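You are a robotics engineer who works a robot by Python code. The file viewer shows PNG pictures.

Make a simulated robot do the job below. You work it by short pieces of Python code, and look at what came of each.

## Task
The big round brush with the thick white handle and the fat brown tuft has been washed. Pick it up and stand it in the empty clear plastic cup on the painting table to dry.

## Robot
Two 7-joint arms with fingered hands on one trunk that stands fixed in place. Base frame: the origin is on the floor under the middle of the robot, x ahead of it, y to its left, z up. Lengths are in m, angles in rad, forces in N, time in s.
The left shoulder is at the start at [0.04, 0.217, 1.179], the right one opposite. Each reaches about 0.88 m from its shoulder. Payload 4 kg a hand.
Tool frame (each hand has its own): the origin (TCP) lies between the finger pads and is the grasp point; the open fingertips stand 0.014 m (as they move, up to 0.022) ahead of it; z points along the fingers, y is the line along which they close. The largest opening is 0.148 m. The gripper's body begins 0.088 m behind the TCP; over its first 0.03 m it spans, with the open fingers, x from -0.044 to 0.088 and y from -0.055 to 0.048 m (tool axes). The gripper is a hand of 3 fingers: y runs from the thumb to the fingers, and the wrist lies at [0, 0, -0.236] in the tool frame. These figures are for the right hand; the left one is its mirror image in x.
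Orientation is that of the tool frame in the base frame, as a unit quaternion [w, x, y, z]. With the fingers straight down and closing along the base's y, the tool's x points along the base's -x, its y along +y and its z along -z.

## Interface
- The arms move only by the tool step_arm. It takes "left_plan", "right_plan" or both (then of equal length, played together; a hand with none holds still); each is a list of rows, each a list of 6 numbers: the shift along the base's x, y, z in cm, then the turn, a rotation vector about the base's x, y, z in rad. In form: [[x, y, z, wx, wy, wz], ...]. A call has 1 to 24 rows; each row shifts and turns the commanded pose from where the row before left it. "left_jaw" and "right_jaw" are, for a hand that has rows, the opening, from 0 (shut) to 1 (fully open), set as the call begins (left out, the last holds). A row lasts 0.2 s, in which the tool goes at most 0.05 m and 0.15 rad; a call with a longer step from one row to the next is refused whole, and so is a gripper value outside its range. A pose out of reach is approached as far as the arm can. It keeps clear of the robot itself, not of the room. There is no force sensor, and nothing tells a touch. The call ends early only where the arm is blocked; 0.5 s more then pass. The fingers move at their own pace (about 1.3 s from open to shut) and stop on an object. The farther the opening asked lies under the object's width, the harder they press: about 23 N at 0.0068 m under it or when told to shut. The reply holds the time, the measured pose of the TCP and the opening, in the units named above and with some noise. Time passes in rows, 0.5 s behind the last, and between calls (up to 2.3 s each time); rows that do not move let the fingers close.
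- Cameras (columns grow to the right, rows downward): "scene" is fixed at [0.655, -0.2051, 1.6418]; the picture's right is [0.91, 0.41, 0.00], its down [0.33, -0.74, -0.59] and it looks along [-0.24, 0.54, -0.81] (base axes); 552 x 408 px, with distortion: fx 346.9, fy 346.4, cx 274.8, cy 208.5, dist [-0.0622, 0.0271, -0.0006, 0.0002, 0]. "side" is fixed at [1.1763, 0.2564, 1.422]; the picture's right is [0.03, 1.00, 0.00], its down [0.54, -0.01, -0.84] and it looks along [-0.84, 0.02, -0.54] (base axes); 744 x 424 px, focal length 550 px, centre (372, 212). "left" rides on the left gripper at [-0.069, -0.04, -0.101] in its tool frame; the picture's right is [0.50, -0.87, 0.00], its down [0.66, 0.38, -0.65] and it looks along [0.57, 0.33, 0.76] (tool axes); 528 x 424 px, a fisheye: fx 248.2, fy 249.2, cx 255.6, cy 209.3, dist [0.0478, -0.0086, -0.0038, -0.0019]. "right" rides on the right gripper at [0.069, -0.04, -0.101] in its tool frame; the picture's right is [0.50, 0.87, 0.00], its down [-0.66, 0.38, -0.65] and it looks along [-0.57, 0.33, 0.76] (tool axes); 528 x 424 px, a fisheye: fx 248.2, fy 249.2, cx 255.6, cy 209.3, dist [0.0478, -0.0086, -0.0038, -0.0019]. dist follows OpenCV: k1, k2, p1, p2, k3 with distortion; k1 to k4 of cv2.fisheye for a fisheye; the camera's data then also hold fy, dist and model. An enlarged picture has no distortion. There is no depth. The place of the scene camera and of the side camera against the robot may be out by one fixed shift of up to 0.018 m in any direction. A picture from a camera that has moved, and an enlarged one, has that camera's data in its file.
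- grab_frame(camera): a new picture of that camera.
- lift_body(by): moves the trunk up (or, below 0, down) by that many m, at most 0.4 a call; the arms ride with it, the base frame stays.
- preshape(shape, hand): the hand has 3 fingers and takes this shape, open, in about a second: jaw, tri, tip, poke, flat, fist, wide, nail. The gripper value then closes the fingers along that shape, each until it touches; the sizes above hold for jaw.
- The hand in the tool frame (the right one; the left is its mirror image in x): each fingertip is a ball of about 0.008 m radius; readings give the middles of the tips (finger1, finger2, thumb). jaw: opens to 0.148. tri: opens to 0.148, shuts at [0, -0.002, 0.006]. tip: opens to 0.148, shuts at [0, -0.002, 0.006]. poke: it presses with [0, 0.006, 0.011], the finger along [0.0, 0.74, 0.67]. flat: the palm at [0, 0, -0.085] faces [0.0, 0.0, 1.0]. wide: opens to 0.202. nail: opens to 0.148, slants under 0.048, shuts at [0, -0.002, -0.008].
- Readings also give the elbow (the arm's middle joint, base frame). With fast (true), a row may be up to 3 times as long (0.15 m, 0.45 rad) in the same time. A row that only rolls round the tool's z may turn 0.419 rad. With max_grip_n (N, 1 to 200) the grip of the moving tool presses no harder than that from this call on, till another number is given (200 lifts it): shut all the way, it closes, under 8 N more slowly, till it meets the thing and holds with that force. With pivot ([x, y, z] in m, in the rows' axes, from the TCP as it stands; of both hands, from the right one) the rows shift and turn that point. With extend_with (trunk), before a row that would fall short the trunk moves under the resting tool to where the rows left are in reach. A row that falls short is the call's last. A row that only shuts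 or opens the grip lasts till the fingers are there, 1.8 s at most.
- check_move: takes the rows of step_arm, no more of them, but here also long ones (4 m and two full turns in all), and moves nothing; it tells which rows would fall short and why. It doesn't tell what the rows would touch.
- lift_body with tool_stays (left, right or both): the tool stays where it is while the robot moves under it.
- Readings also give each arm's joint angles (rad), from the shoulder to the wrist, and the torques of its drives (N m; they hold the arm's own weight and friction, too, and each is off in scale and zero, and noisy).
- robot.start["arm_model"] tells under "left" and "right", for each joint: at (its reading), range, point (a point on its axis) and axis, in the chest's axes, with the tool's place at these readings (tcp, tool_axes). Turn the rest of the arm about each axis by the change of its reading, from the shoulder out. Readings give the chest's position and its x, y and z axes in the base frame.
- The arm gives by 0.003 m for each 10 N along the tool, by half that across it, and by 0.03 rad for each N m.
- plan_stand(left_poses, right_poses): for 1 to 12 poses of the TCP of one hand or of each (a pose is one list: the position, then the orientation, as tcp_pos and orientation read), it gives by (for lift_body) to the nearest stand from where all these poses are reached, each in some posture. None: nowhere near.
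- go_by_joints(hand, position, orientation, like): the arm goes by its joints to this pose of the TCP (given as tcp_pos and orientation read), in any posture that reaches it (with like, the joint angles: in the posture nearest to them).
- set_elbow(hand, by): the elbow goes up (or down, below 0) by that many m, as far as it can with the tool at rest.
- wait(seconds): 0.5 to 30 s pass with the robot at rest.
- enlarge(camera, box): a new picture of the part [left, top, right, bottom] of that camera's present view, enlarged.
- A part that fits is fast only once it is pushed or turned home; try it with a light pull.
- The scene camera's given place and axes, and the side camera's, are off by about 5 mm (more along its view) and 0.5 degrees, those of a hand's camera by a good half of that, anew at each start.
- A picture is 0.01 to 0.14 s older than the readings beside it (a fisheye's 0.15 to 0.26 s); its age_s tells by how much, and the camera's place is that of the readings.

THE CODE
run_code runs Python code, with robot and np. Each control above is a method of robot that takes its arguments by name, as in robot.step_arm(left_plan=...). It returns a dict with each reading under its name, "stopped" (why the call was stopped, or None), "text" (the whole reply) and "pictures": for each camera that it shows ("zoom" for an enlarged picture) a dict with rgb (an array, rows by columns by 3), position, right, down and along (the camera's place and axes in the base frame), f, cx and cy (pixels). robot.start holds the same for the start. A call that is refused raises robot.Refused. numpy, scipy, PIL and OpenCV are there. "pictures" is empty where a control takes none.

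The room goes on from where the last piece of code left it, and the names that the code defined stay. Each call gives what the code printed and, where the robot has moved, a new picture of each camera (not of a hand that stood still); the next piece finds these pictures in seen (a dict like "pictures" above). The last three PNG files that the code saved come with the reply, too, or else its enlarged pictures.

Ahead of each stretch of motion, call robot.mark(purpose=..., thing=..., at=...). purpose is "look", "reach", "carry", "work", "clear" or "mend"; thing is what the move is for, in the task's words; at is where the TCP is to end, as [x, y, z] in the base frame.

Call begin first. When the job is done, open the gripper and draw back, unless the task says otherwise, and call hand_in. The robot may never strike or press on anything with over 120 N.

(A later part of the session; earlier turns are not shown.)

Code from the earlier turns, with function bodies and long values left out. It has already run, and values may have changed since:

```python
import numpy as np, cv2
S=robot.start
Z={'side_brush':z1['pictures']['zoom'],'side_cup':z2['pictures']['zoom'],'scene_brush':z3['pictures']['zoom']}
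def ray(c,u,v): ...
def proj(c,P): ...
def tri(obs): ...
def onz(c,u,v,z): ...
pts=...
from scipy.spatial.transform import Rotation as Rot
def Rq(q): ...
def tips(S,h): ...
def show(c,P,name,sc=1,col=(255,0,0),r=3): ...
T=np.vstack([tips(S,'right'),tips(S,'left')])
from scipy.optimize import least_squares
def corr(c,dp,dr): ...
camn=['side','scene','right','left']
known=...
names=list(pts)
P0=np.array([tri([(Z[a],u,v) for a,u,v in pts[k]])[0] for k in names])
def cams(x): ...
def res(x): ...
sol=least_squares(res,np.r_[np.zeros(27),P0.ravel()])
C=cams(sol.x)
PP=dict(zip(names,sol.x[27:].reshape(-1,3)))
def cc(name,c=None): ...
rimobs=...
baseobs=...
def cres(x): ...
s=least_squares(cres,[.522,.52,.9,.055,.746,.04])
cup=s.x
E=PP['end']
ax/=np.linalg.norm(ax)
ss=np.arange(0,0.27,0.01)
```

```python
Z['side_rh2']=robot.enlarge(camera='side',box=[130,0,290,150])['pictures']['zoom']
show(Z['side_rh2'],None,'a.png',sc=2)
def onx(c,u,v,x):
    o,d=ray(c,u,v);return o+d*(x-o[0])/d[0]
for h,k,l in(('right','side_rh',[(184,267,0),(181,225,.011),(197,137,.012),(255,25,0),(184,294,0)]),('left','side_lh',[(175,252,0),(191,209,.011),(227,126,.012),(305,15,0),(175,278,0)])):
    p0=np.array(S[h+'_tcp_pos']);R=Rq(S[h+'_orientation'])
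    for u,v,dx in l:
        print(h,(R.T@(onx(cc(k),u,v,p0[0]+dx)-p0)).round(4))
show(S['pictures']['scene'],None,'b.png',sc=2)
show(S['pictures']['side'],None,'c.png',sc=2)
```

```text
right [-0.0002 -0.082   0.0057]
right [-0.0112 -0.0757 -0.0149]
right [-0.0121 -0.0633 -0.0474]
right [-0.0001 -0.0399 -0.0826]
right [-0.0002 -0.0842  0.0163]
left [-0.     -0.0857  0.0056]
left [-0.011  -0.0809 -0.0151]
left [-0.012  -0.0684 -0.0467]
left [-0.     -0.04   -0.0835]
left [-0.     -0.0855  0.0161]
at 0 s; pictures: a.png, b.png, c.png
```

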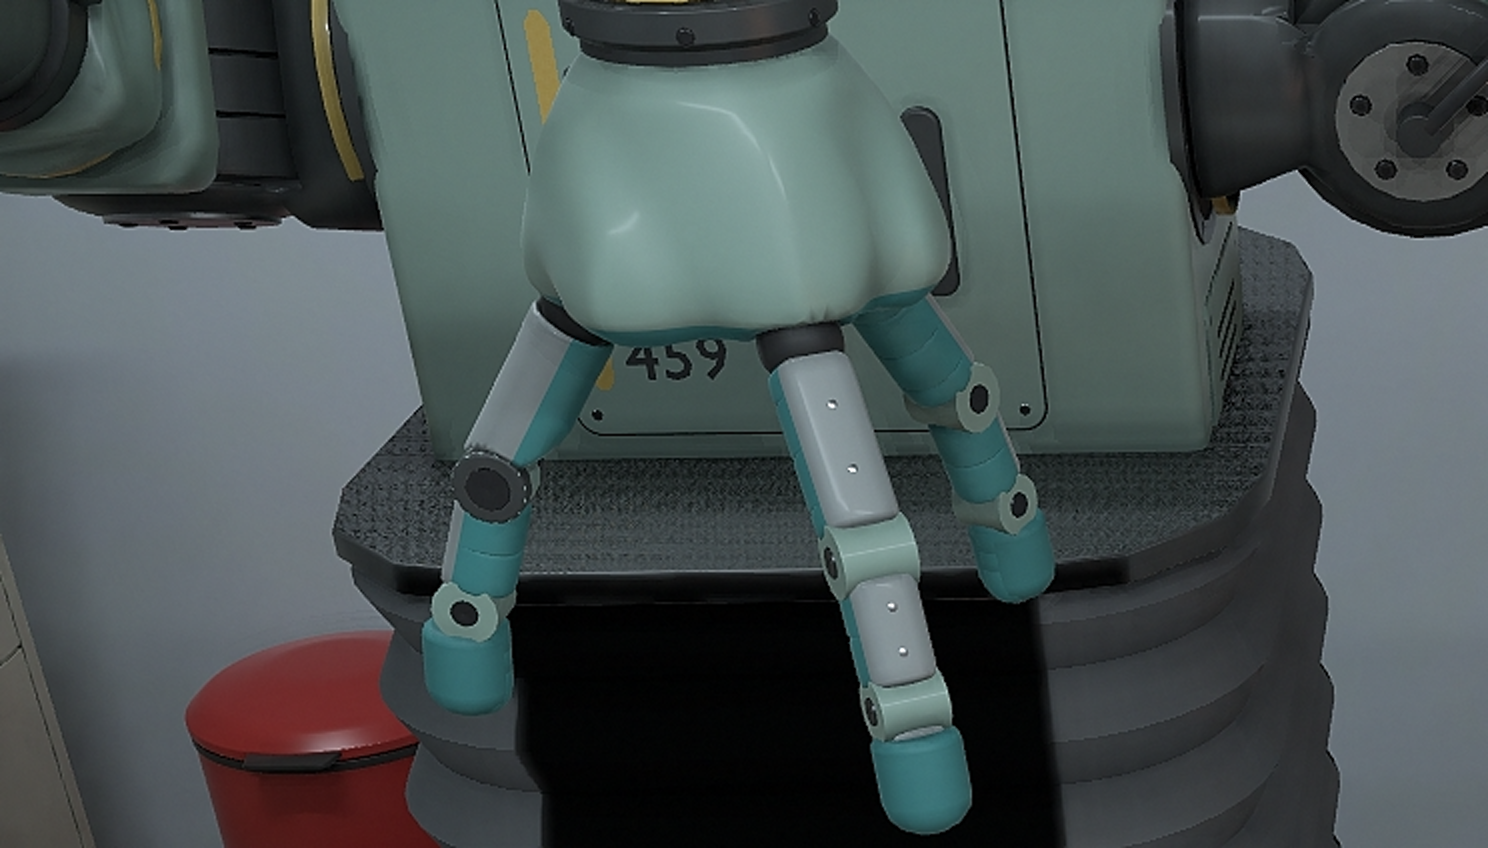

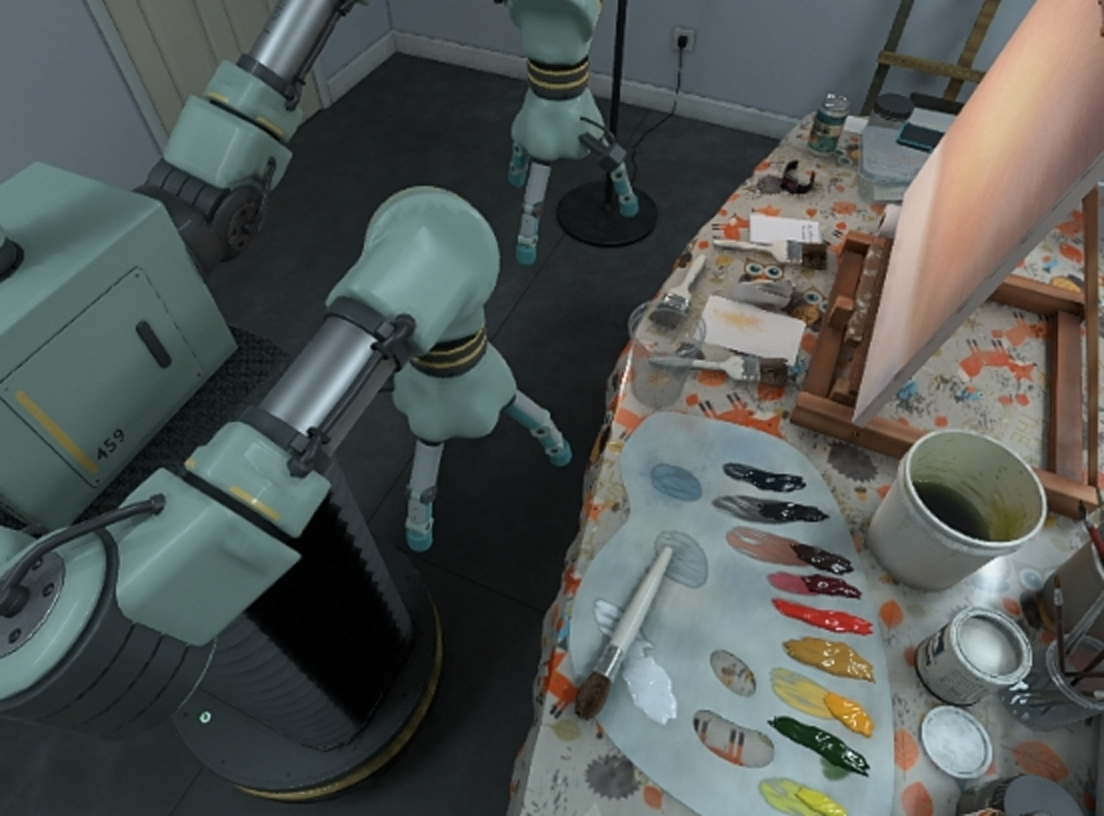

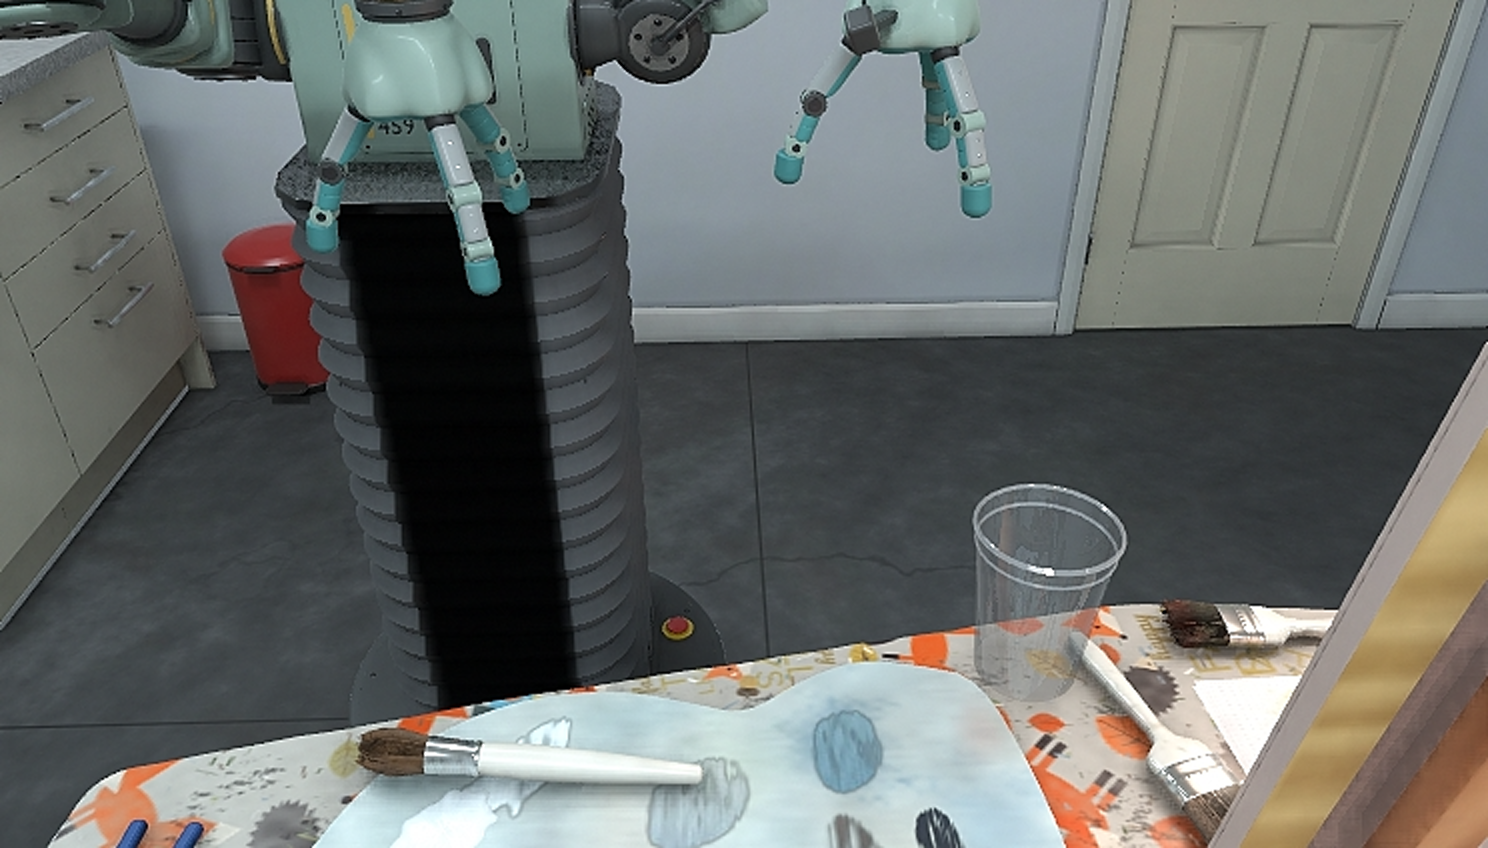

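```python
def finger_pts(R,knR=None):
    # radial profile (R,z,radius)
    base=np.array([0.034,-0.093]);tip=np.array([R,0.006])
    d=tip-base;L=np.linalg.norm(d);l1,l2=0.056,0.0545
    a=(l1*l1-l2*l2+L*L)/(2*L);h=np.sqrt(max(l1*l1-a*a,0));u=d/L;n=np.array([u[1],-u[0]])
    k1=base+a*u+h*n
    k2=k1+(tip-k1)*0.615+0.003*n
    prof=[]
    for p,q,r0,r1 in((base,k1,.012,.012),(k1,k2,.011,.010),(k2,tip,.010,.0095)):
        for t in np.linspace(0,1,6): prof.append((*(p+t*(q-p)),r0+t*(r1-r0)))
    out=[]
    for ang in(30,150,270):
        c,s_=np.cos(np.radians(ang)),np.sin(np.radians(ang))
        out+= [(r*c,r*s_,z,rad) for r,z,rad in prof]
    return np.array(out)
H=cup[2]-cup[4]
def cupdist(P):
    # distance from wall segment in (r,z), cup frame
    r=np.hypot(P[:,0],P[:,1]);z=P[:,2]
    a=np.array([0.0405,0]);b=np.array([0.0535,H]);d=b-a
    t=np.clip(((r-a[0])*d[0]+z*d[1])/(d@d),0,1)
    w=np.hypot(r-(a[0]+t*d[0]),z-t*d[1])-0.0007
    return np.minimum(w,np.hypot(r-0.0553,z-H)-0.002)
def config(sth,alpha,phi,th,endx,drop):
    # brush leans to +X by th; tool z azimuth phi from the lean direction; returns tool R,p in cup frame
    u=np.array([np.sin(th),0,np.cos(th)]);e1=np.array([np.cos(th),0,-np.sin(th)]);e2=np.array([0,1.,0])
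    w=np.cos(phi)*e1+np.sin(phi)*e2
    z=np.cos(alpha)*w-np.sin(alpha)*u; x=-np.cos(alpha)*u-np.sin(alpha)*w; y=np.cross(z,x)
    R=np.stack([x,y,z],1)
    E_=np.array([endx,0,0.006+drop])
    p=E_+sth*u-R@np.array([0,-0.007,0.006])
    return R,p,E_,u
def clear(sth,alpha,phi,th,endx,drop,Rs=(0.0287,0.034)):
    R,p,E_,u=config(sth,alpha,phi,th,endx,drop);out=[]
    for Rf in Rs:
        F=finger_pts(Rf);P=p+F[:,:3]@R.T;d=(cupdist(P)-F[:,3]).reshape(3,-1).min(1);out.append(d)
    return np.min(out,0)
prof_s=[-.003,0,.07,.128,.162,.202,.23,.257];prof_r=[.004,.0073,.012,.0139,.0124,.0143,.0183,.011]
def maxlean(endx,drop):
    for th in np.radians(np.arange(5,35,.25)):
        s_=np.linspace(.05,.25,60);P=np.array([endx,0,.006+drop])+s_[:,None]*[np.sin(th),0,np.cos(th)]
        if (cupdist(P)-np.interp(s_,prof_s,prof_r)).min()<0: return th
print(finger_pts(0.0287)[:18].round(3))
for drop in(0,.01,.02,.03):
    endx=-0.032-0.087*drop
    thm=maxlean(endx,drop)
    for al in(3,10,15):
        for dth in (0,3):
            best=max(((clear(.175,np.radians(al),np.radians(ph),thm-np.radians(dth),endx,drop).min(),ph) for ph in range(-90,91,5)))
            print(drop,round(np.degrees(thm),1),'alpha',al,'less',dth,np.round(best,4),clear(.175,np.radians(al),np.radians(best[1]),thm-np.radians(dth),endx,drop).round(4))
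```

```text
[[ 0.029  0.017 -0.093  0.012]
 [ 0.033  0.019 -0.083  0.012]
 [ 0.037  0.021 -0.072  0.012]
 [ 0.041  0.023 -0.062  0.012]
 [ 0.044  0.026 -0.052  0.012]
 [ 0.048  0.028 -0.041  0.012]
 [ 0.048  0.028 -0.041  0.011]
 [ 0.046  0.026 -0.036  0.011]
 [ 0.044  0.025 -0.03   0.011]
 [ 0.041  0.024 -0.024  0.01 ]
 [ 0.039  0.022 -0.018  0.01 ]
 [ 0.036  0.021 -0.012  0.01 ]
 [ 0.036  0.021 -0.012  0.01 ]
 [ 0.034  0.02  -0.008  0.01 ]
 [ 0.032  0.018 -0.005  0.01 ]
 [ 0.029  0.017 -0.001  0.01 ]
 [ 0.027  0.016  0.002  0.01 ]
 [ 0.025  0.014  0.006  0.01 ]]
0 26.5 alpha 3 less 0 [1.1e-03 1.0e+01] [0.0023 0.0266 0.0011]
0 26.5 alpha 3 less 3 [-7.e-04  3.e+01] [-0.0007  0.0351  0.0016]
0 26.5 alpha 10 less 0 [1.1e-03 1.0e+01] [0.0035 0.0253 0.0011]
0 26.5 alpha 10 less 3 [1.7e-03 2.5e+01] [0.0017 0.0321 0.0025]
0 26.5 alpha 15 less 0 [2.1e-03 5.0e+00] [0.0036 0.0238 0.0021]
0 26.5 alpha 15 less 3 [3.5e-03 2.0e+01] [0.0042 0.0297 0.0035]
0.01 28.5 alpha 3 less 0 [7.1e-03 2.5e+01] [0.0087 0.036  0.0071]
0.01 28.5 alpha 3 less 3 [8.2e-03 3.5e+01] [0.0082 0.0424 0.0085]
0.01 28.5 alpha 10 less 0 [7.8e-03 1.5e+01] [0.0078 0.0335 0.0081]
0.01 28.5 alpha 10 less 3 [1.04e-02 2.00e+01] [0.0104 0.038  0.0105]
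0.01 28.5 alpha 15 less 0 [8.1e-03 1.5e+01] [0.0098 0.0325 0.0081]
0.01 28.5 alpha 15 less 3 [ 0.0117 10.    ] [0.0117 0.0352 0.0125]
0.02 30.5 alpha 3 less 0 [1.42e-02 4.00e+01] [0.0146 0.0453 0.0142]
0.02 30.5 alpha 3 less 3 [1.67e-02 3.00e+01] [0.0169 0.0482 0.0167]
0.02 30.5 alpha 10 less 0 [1.44e-02 3.50e+01] [0.0159 0.0434 0.0144]
0.02 30.5 alpha 10 less 3 [1.73e-02 2.50e+01] [0.0187 0.0459 0.0173]
0.02 30.5 alpha 15 less 0 [1.46e-02 3.00e+01] [0.0163 0.0418 0.0146]
0.02 30.5 alpha 15 less 3 [1.8e-02 2.0e+01] [0.019  0.0439 0.018 ]
0.03 32.8 alpha 3 less 0 [2.14e-02 6.00e+01] [0.0214 0.0544 0.0214]
0.03 32.8 alpha 3 less 3 [2.32e-02 4.00e+01] [0.0232 0.0563 0.0233]
0.03 32.8 alpha 10 less 0 [2.15e-02 5.00e+01] [0.0223 0.0522 0.0215]
0.03 32.8 alpha 10 less 3 [2.37e-02 3.50e+01] [0.0247 0.0542 0.0237]
0.03 32.8 alpha 15 less 0 [2.16e-02 4.00e+01] [0.0216 0.0501 0.0217]
0.03 32.8 alpha 15 less 3 [2.41e-02 3.00e+01] [0.0253 0.0524 0.0241]
at 0 s; pictures: none, as the robot has not moved
```

```python
from scipy.spatial.transform import Slerp
def qof(R):
    q=Rot.from_matrix(R).as_quat();return [q[3],q[0],q[1],q[2]]
def rows_from(poses):
    rows=[]
    for (p0,R0),(p1,R1) in zip(poses[:-1],poses[1:]):
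        rows.append([*((p1-p0)*100),*Rot.from_matrix(R1@R0.T).as_rotvec()])
    return np.array(rows).round(5).tolist()
def ease(n,a=0.25):
    t=(np.arange(n)+.5)/n;v=np.minimum(1,np.minimum(t,1-t)/a);return np.r_[0,np.cumsum(v)/v.sum()]
def bez(ctrl,t):
    c=[np.array(p,float) for p in ctrl]
    while len(c)>1: c=[a+(b-a)*t for a,b in zip(c[:-1],c[1:])]
    return c[0]
def path(ctrl,R0,R1,n,r0=0,r1=1,a=0.25):
    tt=np.linspace(0,1,400);Q=np.array([bez(ctrl,t) for t in tt]);L=np.r_[0,np.cumsum(np.linalg.norm(np.diff(Q,axis=0),axis=1))]
    sl=Slerp([0,1],Rot.from_matrix([R0,R1]));out=[]
    for e in ease(n,a):
        p=np.array([np.interp(e*L[-1],L,Q[:,i]) for i in range(3)]) if L[-1]>1e-9 else Q[0]
        out.append((p,sl(np.clip((e-r0)/(r1-r0),0,1)).as_matrix()))
    return out
def lim(rows):
    r=np.array(rows);return np.linalg.norm(r[:,:3],axis=1).max().round(2),np.linalg.norm(r[:,3:],axis=1).max().round(3)
pL=np.array(S['left_tcp_pos']);RL=Rq(S['left_orientation']);pR=np.array(S['right_tcp_pos']);RR=Rq(S['right_orientation'])
tx=-ax.copy();tx[2]=0;tx/=np.linalg.norm(tx);tz=np.array([0,0,-1.]);Rg=np.stack([tx,np.cross(tz,tx),tz],1)
G=E+0.174*ax;pg=G-Rg@np.array([0,-0.007,0.0045]);print(G,pg)
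ppre=pg+[0,0,0.075]
PL=path([pL,[0.56,0.30,1.05],pg+[0,0,0.2],ppre],RL,Rg,18,0,.9)
PR=path([pR,pR+[-0.05,-0.24,0.0]],RR,RR,9);PR+= [PR[-1]]*9
rl,rr=rows_from(PL),rows_from(PR);print(lim(rl),lim(rr))
print(robot.check_move(left_plan=rl+[[0,0,-7.5,0,0,0]],right_plan=rr+[[0]*6])['text'])
def place_pose(psi,th=np.radians(26),drop=0.005,phi=np.radians(20),alpha=np.radians(3),sth=.174):
    R,p,_,_=config(sth,alpha,phi,th,-0.032,drop);Rz=Rot.from_euler('z',psi).as_matrix()
    return Rz@p+[cup[0],cup[1],cup[4]],Rz@R
for psi in(-90,-70,-50,-30,0,30):
    p,R=place_pose(np.radians(psi))
    print(psi,p.round(3),R[:,2].round(2),(p-0.236*R[:,2]).round(3),np.linalg.norm(Rot.from_matrix(R@Rg.T).as_rotvec()).round(2))
    print(robot.plan_stand(left_poses=[[*pg,*qof(Rg)],[*p,*qof(R)]])['text'])
```

```text
[0.61544741 0.07487606 0.7715344 ] [0.62242304 0.07429244 0.7760344 ]
(np.float64(3.91), np.float64(0.136)) (np.float64(3.62), np.float64(0.0))
left hand would fall short: row 10, 11, 12, 13, 14, 15, 16, 17, 18, 19 (row 10: joint 1, 2 at its end (1 is at the shoulder); short by 0.02 m and 0.07 rad; another posture of the arm reaches the last pose; with extend_with the robot looks for a place from which the rows are in reach)
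left fingertips at the last pose, as now bent (base frame): [[0.655, -0.002, 0.772], [0.667, 0.14, 0.772], [0.539, 0.079, 0.772]]
right fingertips at the last pose, as now bent (base frame): [[0.324, -0.125, 1.116], [0.466, -0.125, 1.116], [0.395, -0.248, 1.116]]
-90 [0.523 0.484 0.922] [ 0.34 -0.82 -0.46] [0.442 0.678 1.03 ] 1.13
by: -0.1
-70 [0.535 0.488 0.922] [ 0.6  -0.65 -0.46] [0.393 0.642 1.03 ] 1.26
by: -0.1
-50 [0.545 0.495 0.922] [ 0.79 -0.41 -0.46] [0.359 0.592 1.03 ] 1.45
by: -0.1
-30 [0.553 0.506 0.922] [ 0.88 -0.11 -0.46] [0.345 0.533 1.03 ] 1.69
by: -0.1
0 [0.555 0.526 0.922] [ 0.82  0.34 -0.46] [0.362 0.445 1.03 ] 2.09
by: -0.1
30 [0.548 0.544 0.922] [ 0.54  0.71 -0.46] [0.421 0.377 1.03 ] 2.51
by: -0.1
at 0 s; pictures: scene, side
```

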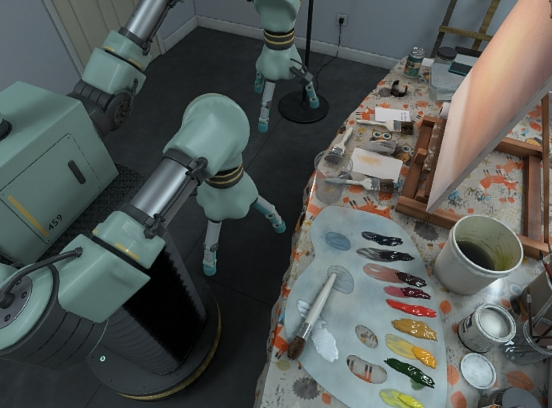

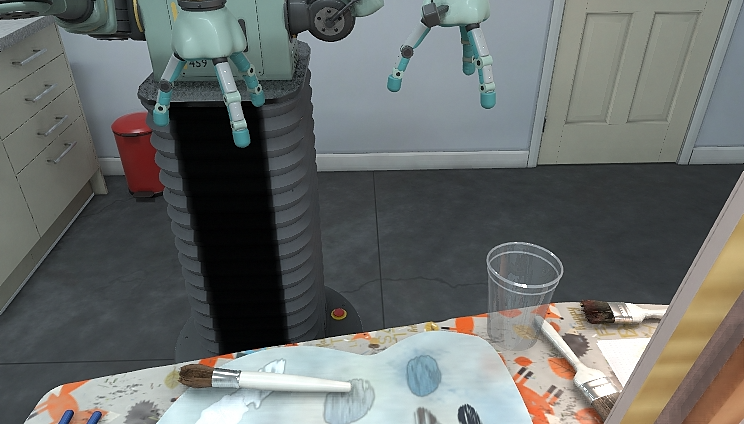

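```python
AM=S['arm_model']
chest0=np.array(S['chest position']);chR=np.array(S['chest axes']).T
def fk(h,q,dz=0,full=False):
    m=AM[h];Rm=np.eye(3);t=np.zeros(3);P=[];A=[]
    for i in range(7):
        a=np.array(m['axis'][i]);a=a/np.linalg.norm(a);p=np.array(m['point'][i])
        P.append(Rm@p+t);A.append(Rm@a)
        Ri=Rot.from_rotvec(a*(q[i]-m['at'][i])).as_matrix()
        t=t+Rm@(p-Ri@p);Rm=Rm@Ri
    c=chest0+[0,0,dz]
    p=chR@(Rm@np.array(m['tcp'])+t)+c;R=chR@Rm@np.array(m['tool_axes']).T
    if full: return p,R,np.array(P)@chR.T+c,np.array(A)@chR.T
    return p,R
qL=np.array(S['left_joint angles']);qR=np.array(S['right_joint angles'])
print(fk('left',qL,full=True)[:3]);print(fk('right',qR))
rng_=np.array(AM['left']['range'])
def ik(h,p,R,q0,dz=0,it=60):
    q=np.array(q0,float)
    for _ in range(it):
        pp,RRr,P,A=fk(h,q,dz,True)
        e=np.r_[p-pp,0.3*Rot.from_matrix(R@RRr.T).as_rotvec()]
        if np.linalg.norm(e)<2e-4: break
        J=np.vstack([np.cross(A,pp-P).T,0.3*A.T])
        dq=J.T@np.linalg.solve(J@J.T+1e-4*np.eye(6),e);dq*=min(1,0.4/np.abs(dq).max())
        q=np.clip(q+dq,rng_[:,0]+.02,rng_[:,1]-.02)
    return q,np.linalg.norm(e)
rs=np.random.default_rng(0)
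def sols(h,p,R,dz,n=60):
    out=[]
    for _ in range(n):
        q,e=ik(h,p,R,rs.uniform(rng_[:,0],rng_[:,1]),dz)
        if e<5e-4: out.append((q,fk(h,q,dz,True)[2][3]))
    return sorted(out,key=lambda a:-a[1][2])
for dz in(0,-.1):
    print('dz',dz)
    for q,el in sols('left',pg,Rg,dz): print(q.round(2),el.round(2))
```

```text
(array([0.38212143, 0.40546177, 1.14636128]), array([[-1.00002996e+00, -1.65953013e-03,  4.16098887e-03],
       [-1.58996715e-03,  1.00000684e+00, -7.92361106e-06],
       [-4.15506074e-03,  1.51938732e-06, -1.00003557e+00]]), array([[0.04053387, 0.14599552, 1.17857394],
       [0.04054831, 0.21619572, 1.17853354],
       [0.0553736 , 0.3039885 , 1.24231841],
       [0.11940787, 0.50264974, 1.39299011],
       [0.21144236, 0.4860844 , 1.40118516],
       [0.38117916, 0.40554716, 1.38206929],
       [0.38137901, 0.40548722, 1.32706761]]))
(array([0.44245576, 0.07254742, 1.12284116]), array([[-1.00002657e+00,  2.27057413e-04,  2.38027695e-03],
       [ 2.99789061e-04,  1.00000690e+00,  6.93819233e-04],
       [-2.38061638e-03,  6.93793157e-04, -1.00003343e+00]]))
dz 0
[ 1.54 -0.03 -2.45  0.74 -1.18  1.17 -2.98] [0.4  0.19 1.15]
[ 1.52  0.   -2.33  0.74  2.48 -1.23  0.86] [0.4  0.19 1.14]
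[ 1.52  0.   -2.32  0.74  2.48 -1.23  0.86] [0.4  0.2  1.14]
[ 1.51  0.01 -2.31  0.75 -1.36  1.23 -2.95] [0.4  0.2  1.14]
[ 1.47  0.04 -2.15  0.74  2.32 -1.31  0.93] [0.4  0.2  1.13]
[ 1.4   0.07 -1.9   0.74  2.12 -1.44  1.  ] [0.4  0.21 1.11]
[ 1.36  0.08 -1.79  0.74  2.03 -1.5   1.03] [0.4  0.22 1.1 ]
[ 1.32  0.09 -1.67  0.74  1.95 -1.56  1.05] [0.4  0.22 1.09]
[ 1.32  0.09 -1.64  0.74  1.93 -1.57  1.06] [0.39 0.22 1.08]
[ 1.11  0.04 -0.98  0.75  1.47 -1.91  1.1 ] [0.38 0.2  1.03]
[ 0.98 -0.34  0.29  0.74  0.27 -2.08  0.68] [0.34 0.1  1.01]
[ 0.97 -0.31  0.2   0.74  2.08  2.1   2.44] [0.35 0.11 1.  ]
[ 0.99 -0.1  -0.44  0.74  1.04 -2.1   1.01] [0.36 0.17 1.  ]
[ 0.97 -0.29  0.15  0.74  2.13  2.11  2.45] [0.35 0.12 1.  ]
[ 0.98 -0.13 -0.34  0.74  0.94 -2.12  0.97] [0.36 0.16 1.  ]
[ 0.98 -0.14 -0.32  0.74  0.92 -2.12  0.97] [0.36 0.16 1.  ]
[ 0.96 -0.25  0.02  0.74  2.25  2.13  2.5 ] [0.35 0.13 1.  ]
[ 0.96 -0.23 -0.03  0.74  0.63 -2.13  0.85] [0.35 0.13 1.  ]
[ 0.97 -0.19 -0.15  0.74  2.42  2.13  2.57] [0.35 0.14 1.  ]
dz -0.1
[ 1.8  -0.02 -2.55  0.93  2.79 -1.21  0.82] [0.4  0.19 1.14]
[ 1.79 -0.01 -2.53  0.93 -1.04  1.21 -2.98] [0.4  0.19 1.13]
[ 1.79 -0.01 -2.53  0.93 -1.04  1.21 -2.98] [0.4  0.19 1.13]
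[ 1.71  0.08 -2.24  0.93 -1.42  1.36 -2.92] [0.41 0.22 1.11]
[ 1.71  0.08 -2.23  0.93 -1.42  1.37 -2.92] [0.41 0.22 1.11]
[ 1.66  0.11 -2.11  0.93  2.39 -1.44  1.06] [0.41 0.23 1.1 ]
[ 1.5   0.16 -1.68  0.93 -2.08  1.72 -2.98] [0.4  0.25 1.05]
[ 1.5   0.16 -1.67  0.93 -2.09  1.73 -2.98] [0.4  0.25 1.05]
[ 1.49  0.16 -1.66  0.93  2.1  -1.73  1.22] [0.4  0.25 1.05]
[ 1.21  0.08 -0.9   0.93  1.71 -2.27  1.38] [0.39 0.22 0.97]
[ 1.1  -0.04 -0.53  0.93  1.48 -2.51  1.39] [0.38 0.19 0.94]
[ 1.08 -0.08 -0.44  0.93  1.41 -2.56  1.38] [0.37 0.18 0.93]
[ 1.07 -0.11 -0.36  0.93  1.35 -2.59  1.36] [0.37 0.17 0.93]
[ 1.05 -0.3   0.1   0.93  1.82  2.6   2.1 ] [0.36 0.11 0.93]
[ 1.04 -0.29  0.07  0.93  1.85  2.61  2.11] [0.36 0.11 0.93]
[ 1.04 -0.29  0.07  0.93  0.85 -2.61  1.12] [0.36 0.11 0.93]
[ 1.04 -0.29  0.06  0.93  1.85  2.61  2.11] [0.36 0.12 0.93]
[ 1.04 -0.24 -0.05  0.93  1.02 -2.64  1.21] [0.36 0.13 0.93]
at 0 s; pictures: none, as the robot has not moved
```

```python
Rg2=Rg@np.diag([-1,-1,1.]);pg2=G-Rg2@np.array([0,-0.007,0.0045])
def brief(L,step=4):
    L=[a for a in L if a[0][1]<1.6]
    for br in(1,-1):
        M=[a for a in L if a[0][5]*br>0];last=None
        for q,el in M:
            if last is None or np.linalg.norm(el-last)>0.05:
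                print('   ',q.round(2),el.round(2));last=el
for dz in(0,-.1):
    print('== dz',dz)
    print('pre');brief(sols('left',ppre,Rg,dz,40))
    print('pick flipped');brief(sols('left',pg2,Rg2,dz,40))
    for psi in(-70,-40,-10):
        p,R=place_pose(np.radians(psi));print('place',psi);brief(sols('left',p,R,dz,40))
```

```text
== dz 0
pre
    [ 1.7   0.03 -2.39  0.9  -1.24  1.25 -2.94] [0.41 0.21 1.21]
    [ 1.45  0.15 -1.65  0.9  -2.13  1.7  -2.98] [0.4  0.24 1.13]
    [ 1.02 -0.29  0.09  0.9   1.93  2.48  2.21] [0.35 0.11 1.02]
    [ 1.52  0.14 -1.84  0.9   2.17 -1.57  1.14] [0.41 0.24 1.15]
    [ 1.26  0.12 -1.17  0.9   1.78 -2.02  1.29] [0.39 0.23 1.08]
    [ 1.08 -0.04 -0.55  0.9   1.4  -2.4   1.3 ] [0.37 0.19 1.03]
pick flipped
    [ 1.33  0.14 -1.7   0.88 -2.1   1.54  0.23] [0.4  0.24 1.09]
    [ 1.16  0.12 -1.22  0.88 -2.65  1.84  0.03] [0.38 0.23 1.04]
    [ 0.96 -0.03 -0.58  0.88  2.84  2.17 -0.37] [0.35 0.19 0.99]
    [ 0.9  -0.3   0.13  0.88  2.06  2.22 -0.77] [0.33 0.11 0.98]
    [ 1.41  0.13 -1.9   0.88  2.07 -1.42 -2.05] [0.4  0.23 1.11]
    [ 1.21  0.14 -1.37  0.88  1.74 -1.75 -1.96] [0.38 0.24 1.05]
    [ 0.98  0.   -0.68  0.88  1.29 -2.13 -1.98] [0.36 0.2  1.  ]
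place -70
    [1.8  0.65 2.55 1.16 0.95 1.88 1.41] [0.32 0.45 1.22]
    [ 1.8   1.24 -2.55  1.16 -0.01  1.08  2.21] [0.18 0.56 1.19]
    [1.64 0.49 2.25 1.16 1.07 2.29 1.22] [0.35 0.41 1.18]
    [ 1.4   1.33 -1.9   1.16 -0.38  1.06  2.45] [0.15 0.56 1.15]
    [1.43 0.39 1.94 1.16 1.04 2.84 0.93] [0.36 0.38 1.12]
    [ 0.91  1.32 -1.19  1.16 -0.7   1.1   2.62] [0.14 0.56 1.12]
    [ 0.43  1.16 -0.34  1.16 -1.28  1.32  2.82] [0.13 0.55 1.05]
    [0.72 0.48 0.92 1.16 2.79 2.78 1.95] [0.26 0.41 0.96]
    [ 0.59  0.6   0.68  1.16 -2.84  2.36  2.4 ] [0.22 0.44 0.95]
    [ 1.55  1.31 -2.11  1.16 -2.84 -1.06 -0.19] [0.16 0.56 1.16]
    [ 1.44  0.39  1.95  1.16  0.41 -2.82  0.31] [0.36 0.38 1.12]
    [ 0.63  1.27 -0.77  1.16  2.84 -1.17  0.22] [0.13 0.56 1.09]
    [ 0.47  0.75  0.43  1.16  2.15 -2.01  0.86] [0.18 0.47 0.96]
    [ 0.74  0.47  0.94  1.16  2.1  -2.84  1.28] [0.27 0.4  0.96]
place -40
    [ 1.76  1.45 -2.29  1.63  0.41  0.14  2.42] [0.11 0.58 1.17]
    [ 0.35  1.43 -0.69  1.63 -1.1   0.24 -2.54] [0.09 0.58 1.12]
    [ 0.07  0.89  0.28  1.63 -2.06  1.07 -2.56] [0.09 0.5  0.96]
    [ 0.18  0.7   0.46  1.63 -2.31  1.38 -2.74] [0.12 0.46 0.92]
    [ 1.77  0.36  2.31  1.63 -0.31 -1.91 -0.5 ] [0.37 0.37 1.23]
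    [ 1.96  1.42 -2.55  1.63 -2.3  -0.18 -0.95] [0.12 0.57 1.18]
    [ 1.61  0.24  2.12  1.63  0.04 -2.19 -0.18] [0.39 0.33 1.18]
    [ 1.65  1.46 -2.16  1.63 -2.84 -0.14 -0.49] [0.11 0.58 1.17]
    [ 1.54  0.2   2.04  1.63  0.2  -2.29 -0.03] [0.39 0.32 1.15]
    [ 0.04  1.3  -0.19  1.63  1.86 -0.45  1.  ] [0.07 0.57 1.07]
    [ 0.38  0.44  0.73  1.63  1.55 -1.84  1.18] [0.18 0.39 0.89]
place -10
    [ 1.04 -0.14  1.48  1.9   2.54  1.9   2.56] [0.36 0.2  1.  ]
    [ 1.94  0.32  2.55  1.9  -0.07 -1.43 -0.85] [0.37 0.35 1.28]
    [ 1.84  0.2   2.42  1.9   0.01 -1.54 -0.63] [0.39 0.31 1.25]
    [ 1.94  1.34 -2.55  1.9   0.1  -0.78 -2.71] [0.14 0.57 1.19]
    [ 1.59 -0.01  2.11  1.9   0.22 -1.74 -0.15] [0.41 0.24 1.17]
    [ 0.17  1.27 -0.38  1.9   0.5  -0.84  2.75] [0.09 0.56 1.07]
    [ 1.21 -0.14  1.67  1.9   0.51 -1.89  0.42] [0.38 0.2  1.05]
    [ 0.95 -0.12  1.38  1.9   0.67 -1.89  0.75] [0.34 0.2  0.97]
== dz -0.1
pre
    [ 1.81  0.11 -2.13  0.96 -1.5   1.54 -2.97] [0.4  0.23 1.15]
    [ 1.39  0.13 -1.09  0.96 -2.84  2.31  2.94] [0.4  0.24 1.03]
    [ 1.31  0.07 -0.84  0.96  1.92 -2.54  1.59] [0.4  0.22 1.  ]
pick flipped
    [ 1.83  0.   -2.55  1.04 -1.03  1.14  0.23] [0.4  0.2  1.15]
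    [ 1.72  0.12 -2.19  1.04 -1.49  1.35  0.31] [0.4  0.24 1.11]
    [ 1.46  0.21 -1.58  1.05 -2.21  1.8   0.2 ] [0.4  0.26 1.04]
    [ 1.26  0.16 -1.12  1.04 -2.79  2.16 -0.06] [0.39 0.25 0.98]
    [ 1.11  0.05 -0.7   1.04  2.84  2.5  -0.46] [0.38 0.21 0.94]
    [ 0.99 -0.32  0.1   1.04  1.65  2.76 -1.2 ] [0.35 0.11 0.91]
    [ 1.01 -0.14 -0.26  1.04  2.06  2.81 -0.99] [0.36 0.16 0.91]
    [ 1.64  0.17 -1.99  1.05  2.28 -1.49 -1.98] [0.41 0.25 1.09]
    [ 1.06 -0.02 -0.53  1.05  1.59 -2.65 -1.61] [0.37 0.19 0.92]
    [ 0.99 -0.32  0.12  1.05  0.89 -2.75 -1.96] [0.35 0.1  0.91]
    [ 1.02 -0.1  -0.35  1.05  1.48 -2.77 -1.62] [0.36 0.17 0.91]
    [ 0.99 -0.29  0.04  1.04  1.01 -2.79 -1.87] [0.35 0.11 0.91]
place -70
    [1.89 0.46 2.15 1.28 0.9  2.34 1.25] [0.35 0.4  1.16]
    [1.72 0.38 1.93 1.28 0.76 2.84 0.91] [0.37 0.38 1.12]
    [ 1.63  1.41 -1.82  1.27 -0.7   1.13  2.79] [0.13 0.57 1.08]
    [ 0.65  1.32 -0.51  1.27 -1.2   1.32  2.98] [0.12 0.57 1.01]
    [ 1.88  0.45  2.13  1.28 -0.47 -2.37 -0.14] [0.35 0.4  1.16]
    [ 1.72  0.38  1.93  1.28  0.17 -2.84  0.32] [0.37 0.38 1.12]
    [ 0.64  1.31 -0.48  1.27  2.67 -1.32  0.58] [0.13 0.57 1.01]
    [ 0.56  0.89  0.32  1.27  2.28 -2.01  1.09] [0.18 0.51 0.9 ]
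    [ 0.69  0.7   0.57  1.27  2.25 -2.44  1.34] [0.23 0.46 0.89]
place -40
    [ 2.37  1.55 -2.55  1.73 -1.31  0.38 -2.24] [0.08 0.58 1.08]
    [1.49 0.12 1.65 1.73 1.37 2.84 1.35] [0.4  0.29 1.05]
    [ 0.49  0.59  0.63  1.73 -2.76  1.98 -2.94] [0.2  0.44 0.83]
    [ 1.74  0.17  1.9   1.73  0.09 -2.37  0.09] [0.39 0.31 1.13]
    [ 0.03  1.31  0.11  1.73  1.79 -0.78  1.33] [0.07 0.57 0.99]
    [ 0.88  0.26  1.03  1.73  1.77 -2.84  1.66] [0.32 0.34 0.87]
    [ 0.31  0.82  0.45  1.73  1.69 -1.57  1.46] [0.14 0.49 0.86]
    [ 0.73  0.37  0.87  1.73  1.7  -2.49  1.57] [0.28 0.37 0.84]
place -10
    [ 0.27  1.36 -0.26  1.99 -2.84  1.03 -1.05] [0.09 0.57 1.01]
    [ 1.29 -0.12  1.44  1.99  2.18  2.1   2.41] [0.39 0.2  0.98]
    [ 1.13 -0.09  1.27  1.99  2.26  2.16  2.59] [0.38 0.21 0.93]
    [ 0.68  0.19  0.78  1.99  2.69  2.09 -2.98] [0.28 0.31 0.82]
    [ 2.31  0.38  2.55  1.99 -0.3  -1.13 -1.06] [0.3  0.37 1.28]
    [ 1.92  0.01  2.11  1.99 -0.09 -1.62 -0.28] [0.39 0.25 1.19]
    [ 1.59 -0.11  1.76  1.99  0.19 -1.91  0.25] [0.41 0.2  1.08]
    [ 1.36 -0.13  1.51  1.99  0.41 -2.06  0.6 ] [0.4 0.2 1. ]
    [ 0.22  1.    0.14  1.99  1.   -1.35  2.3 ] [0.11 0.53 0.9 ]
    [ 1.02 -0.04  1.15  1.99  0.72 -2.18  1.11] [0.36 0.23 0.9 ]
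    [ 0.38  0.6   0.43  1.99  1.06 -1.74  1.98] [0.18 0.43 0.82]
at 0 s; pictures: none, as the robot has not moved
```

```python
def simj(q0,q1,dz=0,n=11):
    p0=fk('left',q0,dz)[0];p1=fk('left',q1,dz)[0];d=(p1-p0)/np.linalg.norm(p1-p0)
    for t in np.linspace(0,1,n):
        p,R,P,A=fk('left',q0+(q1-q0)*t,dz,True);w=p-p0
        print('  %.1f'%t,'tcp',p.round(2),'z',R[:,2].round(2),'wrist',P[5].round(2),'elb',P[3].round(2),'dev %.2f'%np.linalg.norm(w-(w@d)*d))
for nm,p,R,q0 in(('flipped',pg2+[0,0,.2],Rg2,[1.7,.12,-1.9,1,-1.8,1.7,.3]),('unflipped',pg+[0,0,.2],Rg,[1.7,.12,-1.9,1,2.2,-1.6,1.2]),('flipped low',pg2+[0,0,.09],Rg2,[1.5,.12,-1.9,1,-1.8,1.7,.3])):
    q,e=ik('left',p,R,q0);print(nm,q.round(2),e);simj(qL,q)
sc=corr(S['pictures']['scene'],*C['scene']);sd=corr(S['pictures']['side'],*C['side'])
print('canvas low corner',onz(sc,428,212,0.80),'easel foot',onz(sc,396,210,0.75),onz(sc,422,120,0.78),'pot',onz(sc,475,275,.75),'lamp',onz(sc,303,107,0.02))
# canvas near front edge: intersect planes from the two fixed cameras
def plane(c,a,b):
    o,d1=ray(c,*a);_,d2=ray(c,*b);n=np.cross(d1,d2);return n/np.linalg.norm(n),o
n2,o2=plane(sd,(604,424),(744,172))
for uv in((428,208),(490,140),(550,80)):
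    o,d=ray(sc,*uv);print('canvas edge',(o+d*((o2-o)@n2)/(d@n2)).round(3))
```

```text
flipped [ 1.77  0.19 -1.89  1.07 -1.79  1.72  0.21] 4.8447894596373724e-05
  0.0 tcp [0.38 0.41 1.15] z [ 0. -0. -1.] wrist [0.38 0.41 1.38] elb [0.12 0.5  1.39] dev 0.00
  0.1 tcp [0.37 0.47 1.12] z [ 0.08 -0.16 -0.98] wrist [0.35 0.5  1.35] elb [0.07 0.55 1.34] dev 0.05
  0.2 tcp [0.37 0.5  1.07] z [ 0.13 -0.32 -0.94] wrist [0.33 0.57 1.29] elb [0.06 0.57 1.27] dev 0.11
  0.3 tcp [0.38 0.49 1.  ] z [ 0.15 -0.47 -0.87] wrist [0.34 0.6  1.21] elb [0.07 0.58 1.19] dev 0.17
  0.4 tcp [0.41 0.45 0.95] z [ 0.11 -0.6  -0.79] wrist [0.38 0.59 1.13] elb [0.1  0.57 1.13] dev 0.20
  0.5 tcp [0.45 0.38 0.91] z [ 0.04 -0.67 -0.74] wrist [0.44 0.54 1.08] elb [0.16 0.55 1.09] dev 0.20
  0.6 tcp [0.49 0.3  0.89] z [-0.07 -0.68 -0.73] wrist [0.5  0.46 1.06] elb [0.23 0.51 1.07] dev 0.18
  0.7 tcp [0.52 0.22 0.89] z [-0.17 -0.62 -0.77] wrist [0.56 0.36 1.07] elb [0.3  0.46 1.08] dev 0.15
  0.8 tcp [0.55 0.15 0.9 ] z [-0.21 -0.47 -0.86] wrist [0.6  0.26 1.1 ] elb [0.35 0.4  1.12] dev 0.11
  0.9 tcp [0.58 0.1  0.93] z [-0.16 -0.26 -0.95] wrist [0.61 0.16 1.15] elb [0.39 0.33 1.18] dev 0.06
  1.0 tcp [0.61 0.08 0.98] z [ 0. -0. -1.] wrist [0.61 0.08 1.21] elb [0.4  0.26 1.24] dev 0.00
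unflipped [ 1.75  0.15 -1.87  0.96  2.41 -1.75  1.22] 7.331269023921558e-05
  0.0 tcp [0.38 0.41 1.15] z [ 0. -0. -1.] wrist [0.38 0.41 1.38] elb [0.12 0.5  1.39] dev 0.00
  0.1 tcp [0.42 0.4  1.15] z [ 0.28 -0.46 -0.85] wrist [0.35 0.51 1.35] elb [0.08 0.55 1.34] dev 0.03
  0.2 tcp [0.47 0.42 1.18] z [ 0.59 -0.67 -0.45] wrist [0.34 0.58 1.29] elb [0.06 0.57 1.26] dev 0.10
  0.3 tcp [0.54 0.47 1.19] z [ 0.82 -0.57 -0.05] wrist [0.35 0.61 1.2 ] elb [0.07 0.58 1.19] dev 0.18
  0.4 tcp [0.61 0.52 1.15] z [ 0.94 -0.31  0.12] wrist [0.38 0.6  1.13] elb [0.11 0.57 1.12] dev 0.25
  0.5 tcp [0.68 0.52 1.07] z [ 0.99 -0.11  0.  ] wrist [0.44 0.55 1.07] elb [0.16 0.55 1.08] dev 0.31
  0.6 tcp [0.74 0.44 0.98] z [ 0.95 -0.1  -0.28] wrist [0.51 0.47 1.05] elb [0.23 0.5  1.06] dev 0.32
  0.7 tcp [0.75 0.32 0.92] z [ 0.79 -0.21 -0.58] wrist [0.57 0.37 1.06] elb [0.3  0.45 1.08] dev 0.27
  0.8 tcp [0.73 0.2  0.9 ] z [ 0.51 -0.28 -0.81] wrist [0.61 0.26 1.09] elb [0.36 0.39 1.11] dev 0.18
  0.9 tcp [0.68 0.12 0.92] z [ 0.22 -0.21 -0.95] wrist [0.63 0.16 1.15] elb [0.39 0.32 1.17] dev 0.08
  1.0 tcp [0.62 0.07 0.98] z [ 0. -0. -1.] wrist [0.62 0.07 1.21] elb [0.4  0.24 1.23] dev 0.00
flipped low [ 1.57  0.18 -1.87  1.04 -1.87  1.56  0.29] 9.992414407082058e-05
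  0.0 tcp [0.38 0.41 1.15] z [ 0. -0. -1.] wrist [0.38 0.41 1.38] elb [0.12 0.5  1.39] dev 0.00
  0.1 tcp [0.37 0.47 1.11] z [ 0.08 -0.15 -0.99] wrist [0.35 0.51 1.35] elb [0.08 0.55 1.34] dev 0.07
  0.2 tcp [0.37 0.51 1.05] z [ 0.13 -0.29 -0.95] wrist [0.34 0.57 1.28] elb [0.06 0.57 1.26] dev 0.14
  0.3 tcp [0.38 0.5  0.98] z [ 0.14 -0.43 -0.89] wrist [0.35 0.6  1.19] elb [0.07 0.58 1.19] dev 0.19
  0.4 tcp [0.4  0.46 0.91] z [ 0.11 -0.55 -0.83] wrist [0.38 0.59 1.11] elb [0.1  0.57 1.12] dev 0.22
  0.5 tcp [0.44 0.4  0.86] z [ 0.03 -0.62 -0.79] wrist [0.43 0.54 1.04] elb [0.15 0.55 1.07] dev 0.22
  0.6 tcp [0.47 0.31 0.82] z [-0.07 -0.63 -0.77] wrist [0.49 0.46 1.  ] elb [0.22 0.51 1.05] dev 0.19
  0.7 tcp [0.51 0.23 0.81] z [-0.16 -0.57 -0.81] wrist [0.54 0.36 1.  ] elb [0.28 0.46 1.05] dev 0.15
  0.8 tcp [0.53 0.16 0.81] z [-0.2  -0.44 -0.88] wrist [0.58 0.26 1.02] elb [0.34 0.39 1.07] dev 0.11
  0.9 tcp [0.57 0.11 0.83] z [-0.15 -0.24 -0.96] wrist [0.6  0.16 1.05] elb [0.38 0.33 1.11] dev 0.06
  1.0 tcp [0.61 0.08 0.87] z [ 0.  0. -1.] wrist [0.61 0.08 1.1 ] elb [0.4  0.25 1.17] dev 0.00
canvas low corner [0.8276835  0.54055842 0.8       ] easel foot [0.74129947 0.54988725 0.75      ] [0.73809885 0.9961788  0.78      ] pot [1.00110513 0.41496893 0.75      ] lamp [-0.02759278  1.8264622   0.02      ]
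canvas edge [0.816 0.514 0.847]
canvas edge [0.856 0.514 1.125]
canvas edge [0.885 0.509 1.287]
at 0 s; pictures: none, as the robot has not moved
```

```python
def hand_pts(Rf):
    F=finger_pts(Rf)
    body=np.array([[0,0,-.115,.05],[0,0,-.16,.04],[0,0,-.2,.045],[0,0,-.236,.06],[-.069,-.04,-.101,.022],[-.06,-.035,-.125,.02]])
    return np.vstack([F,body])
cup0=np.array([cup[0],cup[1],cup[4]])
def cupclear(p,R,Rf=.05):
    F=hand_pts(Rf);return (cupdist(p+F[:,:3]@R.T-cup0)-F[:,3]).min()
def evalj(q0,q1):
    p0=fk('left',q0)[0];p1=fk('left',q1)[0];d=(p1-p0);L=np.linalg.norm(d);d/=L
    dev=sink=0;cl=9;ln=0;pp=p0
    for t in np.linspace(0,1,25):
        p,R=fk('left',q0+(q1-q0)*t);w=p-p0
        dev=max(dev,np.linalg.norm(w-np.clip(w@d,0,L)*d));sink=max(sink,min(p0[2],p1[2])-p[2]);cl=min(cl,cupclear(p,R));ln+=np.linalg.norm(p-pp);pp=p
    return np.round([dev,sink,cl,ln,L],3)
for goal in([.608,.076,.87],[.608,.076,.92],[.608,.076,.98],[.56,.13,.92],[.56,.13,.98],[.5,.2,.95],[.5,.2,1.0]):
    for q0 in([1.3,.2,-1.3,1,-2.3,1.9,.2],[1.5,.2,-1.8,1,-1.8,1.7,.3],[1.7,.2,-2.2,1,-1.4,1.4,.3],[1.9,.1,-2.45,1,-1.1,1.3,.3]):
        q,e=ik('left',np.array(goal),Rg2,q0);print(goal,q.round(2),fk('left',q,0,True)[2][3].round(2),evalj(qL,q))
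q1,e=ik('left',pg2+[0,0,.12],Rg2,[1.7,.2,-2.2,1,-1.4,1.4,.3])
PL=[fk('left',qL+(q1-qL)*t) for t in ease(24,.15)]
PR=path([pR,pR+[-0.05,-0.24,0.0]],RR,RR,10);PR+= [PR[-1]]*14
rl,rr=rows_from(PL),rows_from(PR);print(lim(rl))
print(robot.check_move(left_plan=rl,right_plan=rr)['text'])
```

```text
[0.608, 0.076, 0.87] [ 1.38  0.2  -1.42  1.04 -2.4   1.91  0.13] [0.4  0.26 1.11] [ 0.242  0.062 -0.016  0.814  0.486]
[0.608, 0.076, 0.87] [ 1.56  0.19 -1.84  1.04 -1.92  1.59  0.28] [0.4  0.26 1.17] [ 0.223  0.06  -0.017  0.787  0.486]
[0.608, 0.076, 0.87] [ 1.71  0.12 -2.21  1.04 -1.47  1.33  0.31] [0.4  0.24 1.21] [ 0.207  0.062 -0.017  0.785  0.486]
[0.608, 0.076, 0.87] [ 1.8   0.04 -2.46  1.04 -1.15  1.18  0.27] [0.4  0.21 1.24] [ 0.196  0.067 -0.009  0.8    0.486]
[0.608, 0.076, 0.92] [ 1.47  0.21 -1.43  1.07 -2.37  1.99  0.11] [0.4  0.26 1.14] [ 0.231  0.075 -0.003  0.789  0.459]
[0.608, 0.076, 0.92] [ 1.65  0.2  -1.83  1.07 -1.89  1.67  0.26] [0.4  0.26 1.2 ] [ 0.213  0.071 -0.012  0.762  0.459]
[0.608, 0.076, 0.92] [ 1.8   0.13 -2.2   1.08 -1.45  1.4   0.28] [0.4  0.24 1.25] [ 0.199  0.072 -0.007  0.759  0.459]
[0.608, 0.076, 0.92] [ 1.89  0.05 -2.44  1.07 -1.14  1.26  0.23] [0.4  0.22 1.27] [ 0.19   0.075 -0.001  0.774  0.459]
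[0.608, 0.076, 0.98] [ 1.58  0.21 -1.44  1.07 -2.34  2.09  0.06] [0.4  0.26 1.18] [0.22  0.095 0.018 0.769 0.433]
[0.608, 0.076, 0.98] [ 1.75  0.2  -1.83  1.07 -1.86  1.77  0.2 ] [0.4  0.26 1.24] [0.204 0.091 0.014 0.743 0.433]
[0.608, 0.076, 0.98] [ 1.9   0.13 -2.19  1.07 -1.42  1.51  0.22] [0.39 0.24 1.28] [0.192 0.092 0.013 0.741 0.433]
[0.608, 0.076, 0.98] [ 1.99  0.06 -2.43  1.07 -1.12  1.37  0.17] [0.38 0.22 1.31] [0.186 0.093 0.015 0.754 0.433]
[0.56, 0.13, 0.92] [ 1.44  0.44 -1.41  1.44 -2.38  2.03  0.22] [0.38 0.34 1.14] [0.201 0.047 0.022 0.677 0.398]
[0.56, 0.13, 0.92] [ 1.68  0.43 -1.84  1.44 -1.93  1.64  0.41] [0.38 0.34 1.21] [0.183 0.042 0.024 0.653 0.398]
[0.56, 0.13, 0.92] [ 1.89  0.33 -2.24  1.44 -1.5   1.29  0.46] [0.38 0.31 1.27] [0.168 0.042 0.03  0.661 0.398]
[0.56, 0.13, 0.92] [ 2.01  0.21 -2.49  1.44 -1.18  1.08  0.4 ] [0.38 0.28 1.31] [0.158 0.045 0.037 0.693 0.398]
[0.56, 0.13, 0.98] [ 1.55  0.44 -1.41  1.43 -2.34  2.12  0.18] [0.38 0.34 1.18] [0.189 0.066 0.053 0.654 0.368]
[0.56, 0.13, 0.98] [ 1.79  0.43 -1.82  1.43 -1.89  1.73  0.35] [0.38 0.34 1.24] [0.174 0.061 0.054 0.631 0.368]
[0.56, 0.13, 0.98] [ 2.    0.33 -2.21  1.43 -1.46  1.4   0.38] [0.37 0.31 1.31] [0.161 0.059 0.055 0.638 0.368]
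[0.56, 0.13, 0.98] [ 2.11  0.23 -2.46  1.43 -1.16  1.2   0.32] [0.36 0.28 1.34] [0.154 0.059 0.059 0.668 0.368]
[0.5, 0.2, 0.95] [ 1.46  0.69 -1.38  1.77 -2.35  2.1   0.26] [0.34 0.43 1.15] [0.169 0.032 0.074 0.549 0.308]
[0.5, 0.2, 0.95] [ 1.77  0.68 -1.85  1.77 -1.95  1.67  0.46] [0.34 0.42 1.23] [0.156 0.03  0.073 0.533 0.308]
[0.5, 0.2, 0.95] [ 2.05  0.56 -2.3   1.77 -1.57  1.26  0.54] [0.34 0.39 1.31] [0.144 0.032 0.074 0.559 0.308]
[0.5, 0.2, 0.95] [ 2.18  0.43 -2.55  1.77 -1.3   1.03  0.5 ] [0.33 0.35 1.35] [0.135 0.037 0.08  0.606 0.308]
[0.5, 0.2, 1.0] [ 1.57  0.69 -1.38  1.75 -2.31  2.19  0.21] [0.34 0.42 1.18] [0.159 0.048 0.096 0.529 0.278]
[0.5, 0.2, 1.0] [ 1.87  0.68 -1.83  1.75 -1.9   1.76  0.4 ] [0.33 0.42 1.26] [0.148 0.046 0.098 0.515 0.278]
[0.5, 0.2, 1.0] [ 2.14  0.56 -2.27  1.75 -1.52  1.37  0.45] [0.32 0.39 1.34] [0.138 0.047 0.096 0.54  0.278]
[0.5, 0.2, 1.0] [ 2.28  0.42 -2.55  1.75 -1.22  1.12  0.4 ] [0.31 0.35 1.38] [0.131 0.048 0.1   0.589 0.279]
(np.float64(4.88), np.float64(0.207))
every row is in reach
left fingertips at the last pose, as now bent (base frame): [[0.576, 0.151, 0.889], [0.564, 0.009, 0.89], [0.693, 0.07, 0.889]]
right fingertips at the last pose, as now bent (base frame): [[0.324, -0.125, 1.116], [0.466, -0.125, 1.116], [0.395, -0.248, 1.116]]
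at 0 s; pictures: scene, side
```

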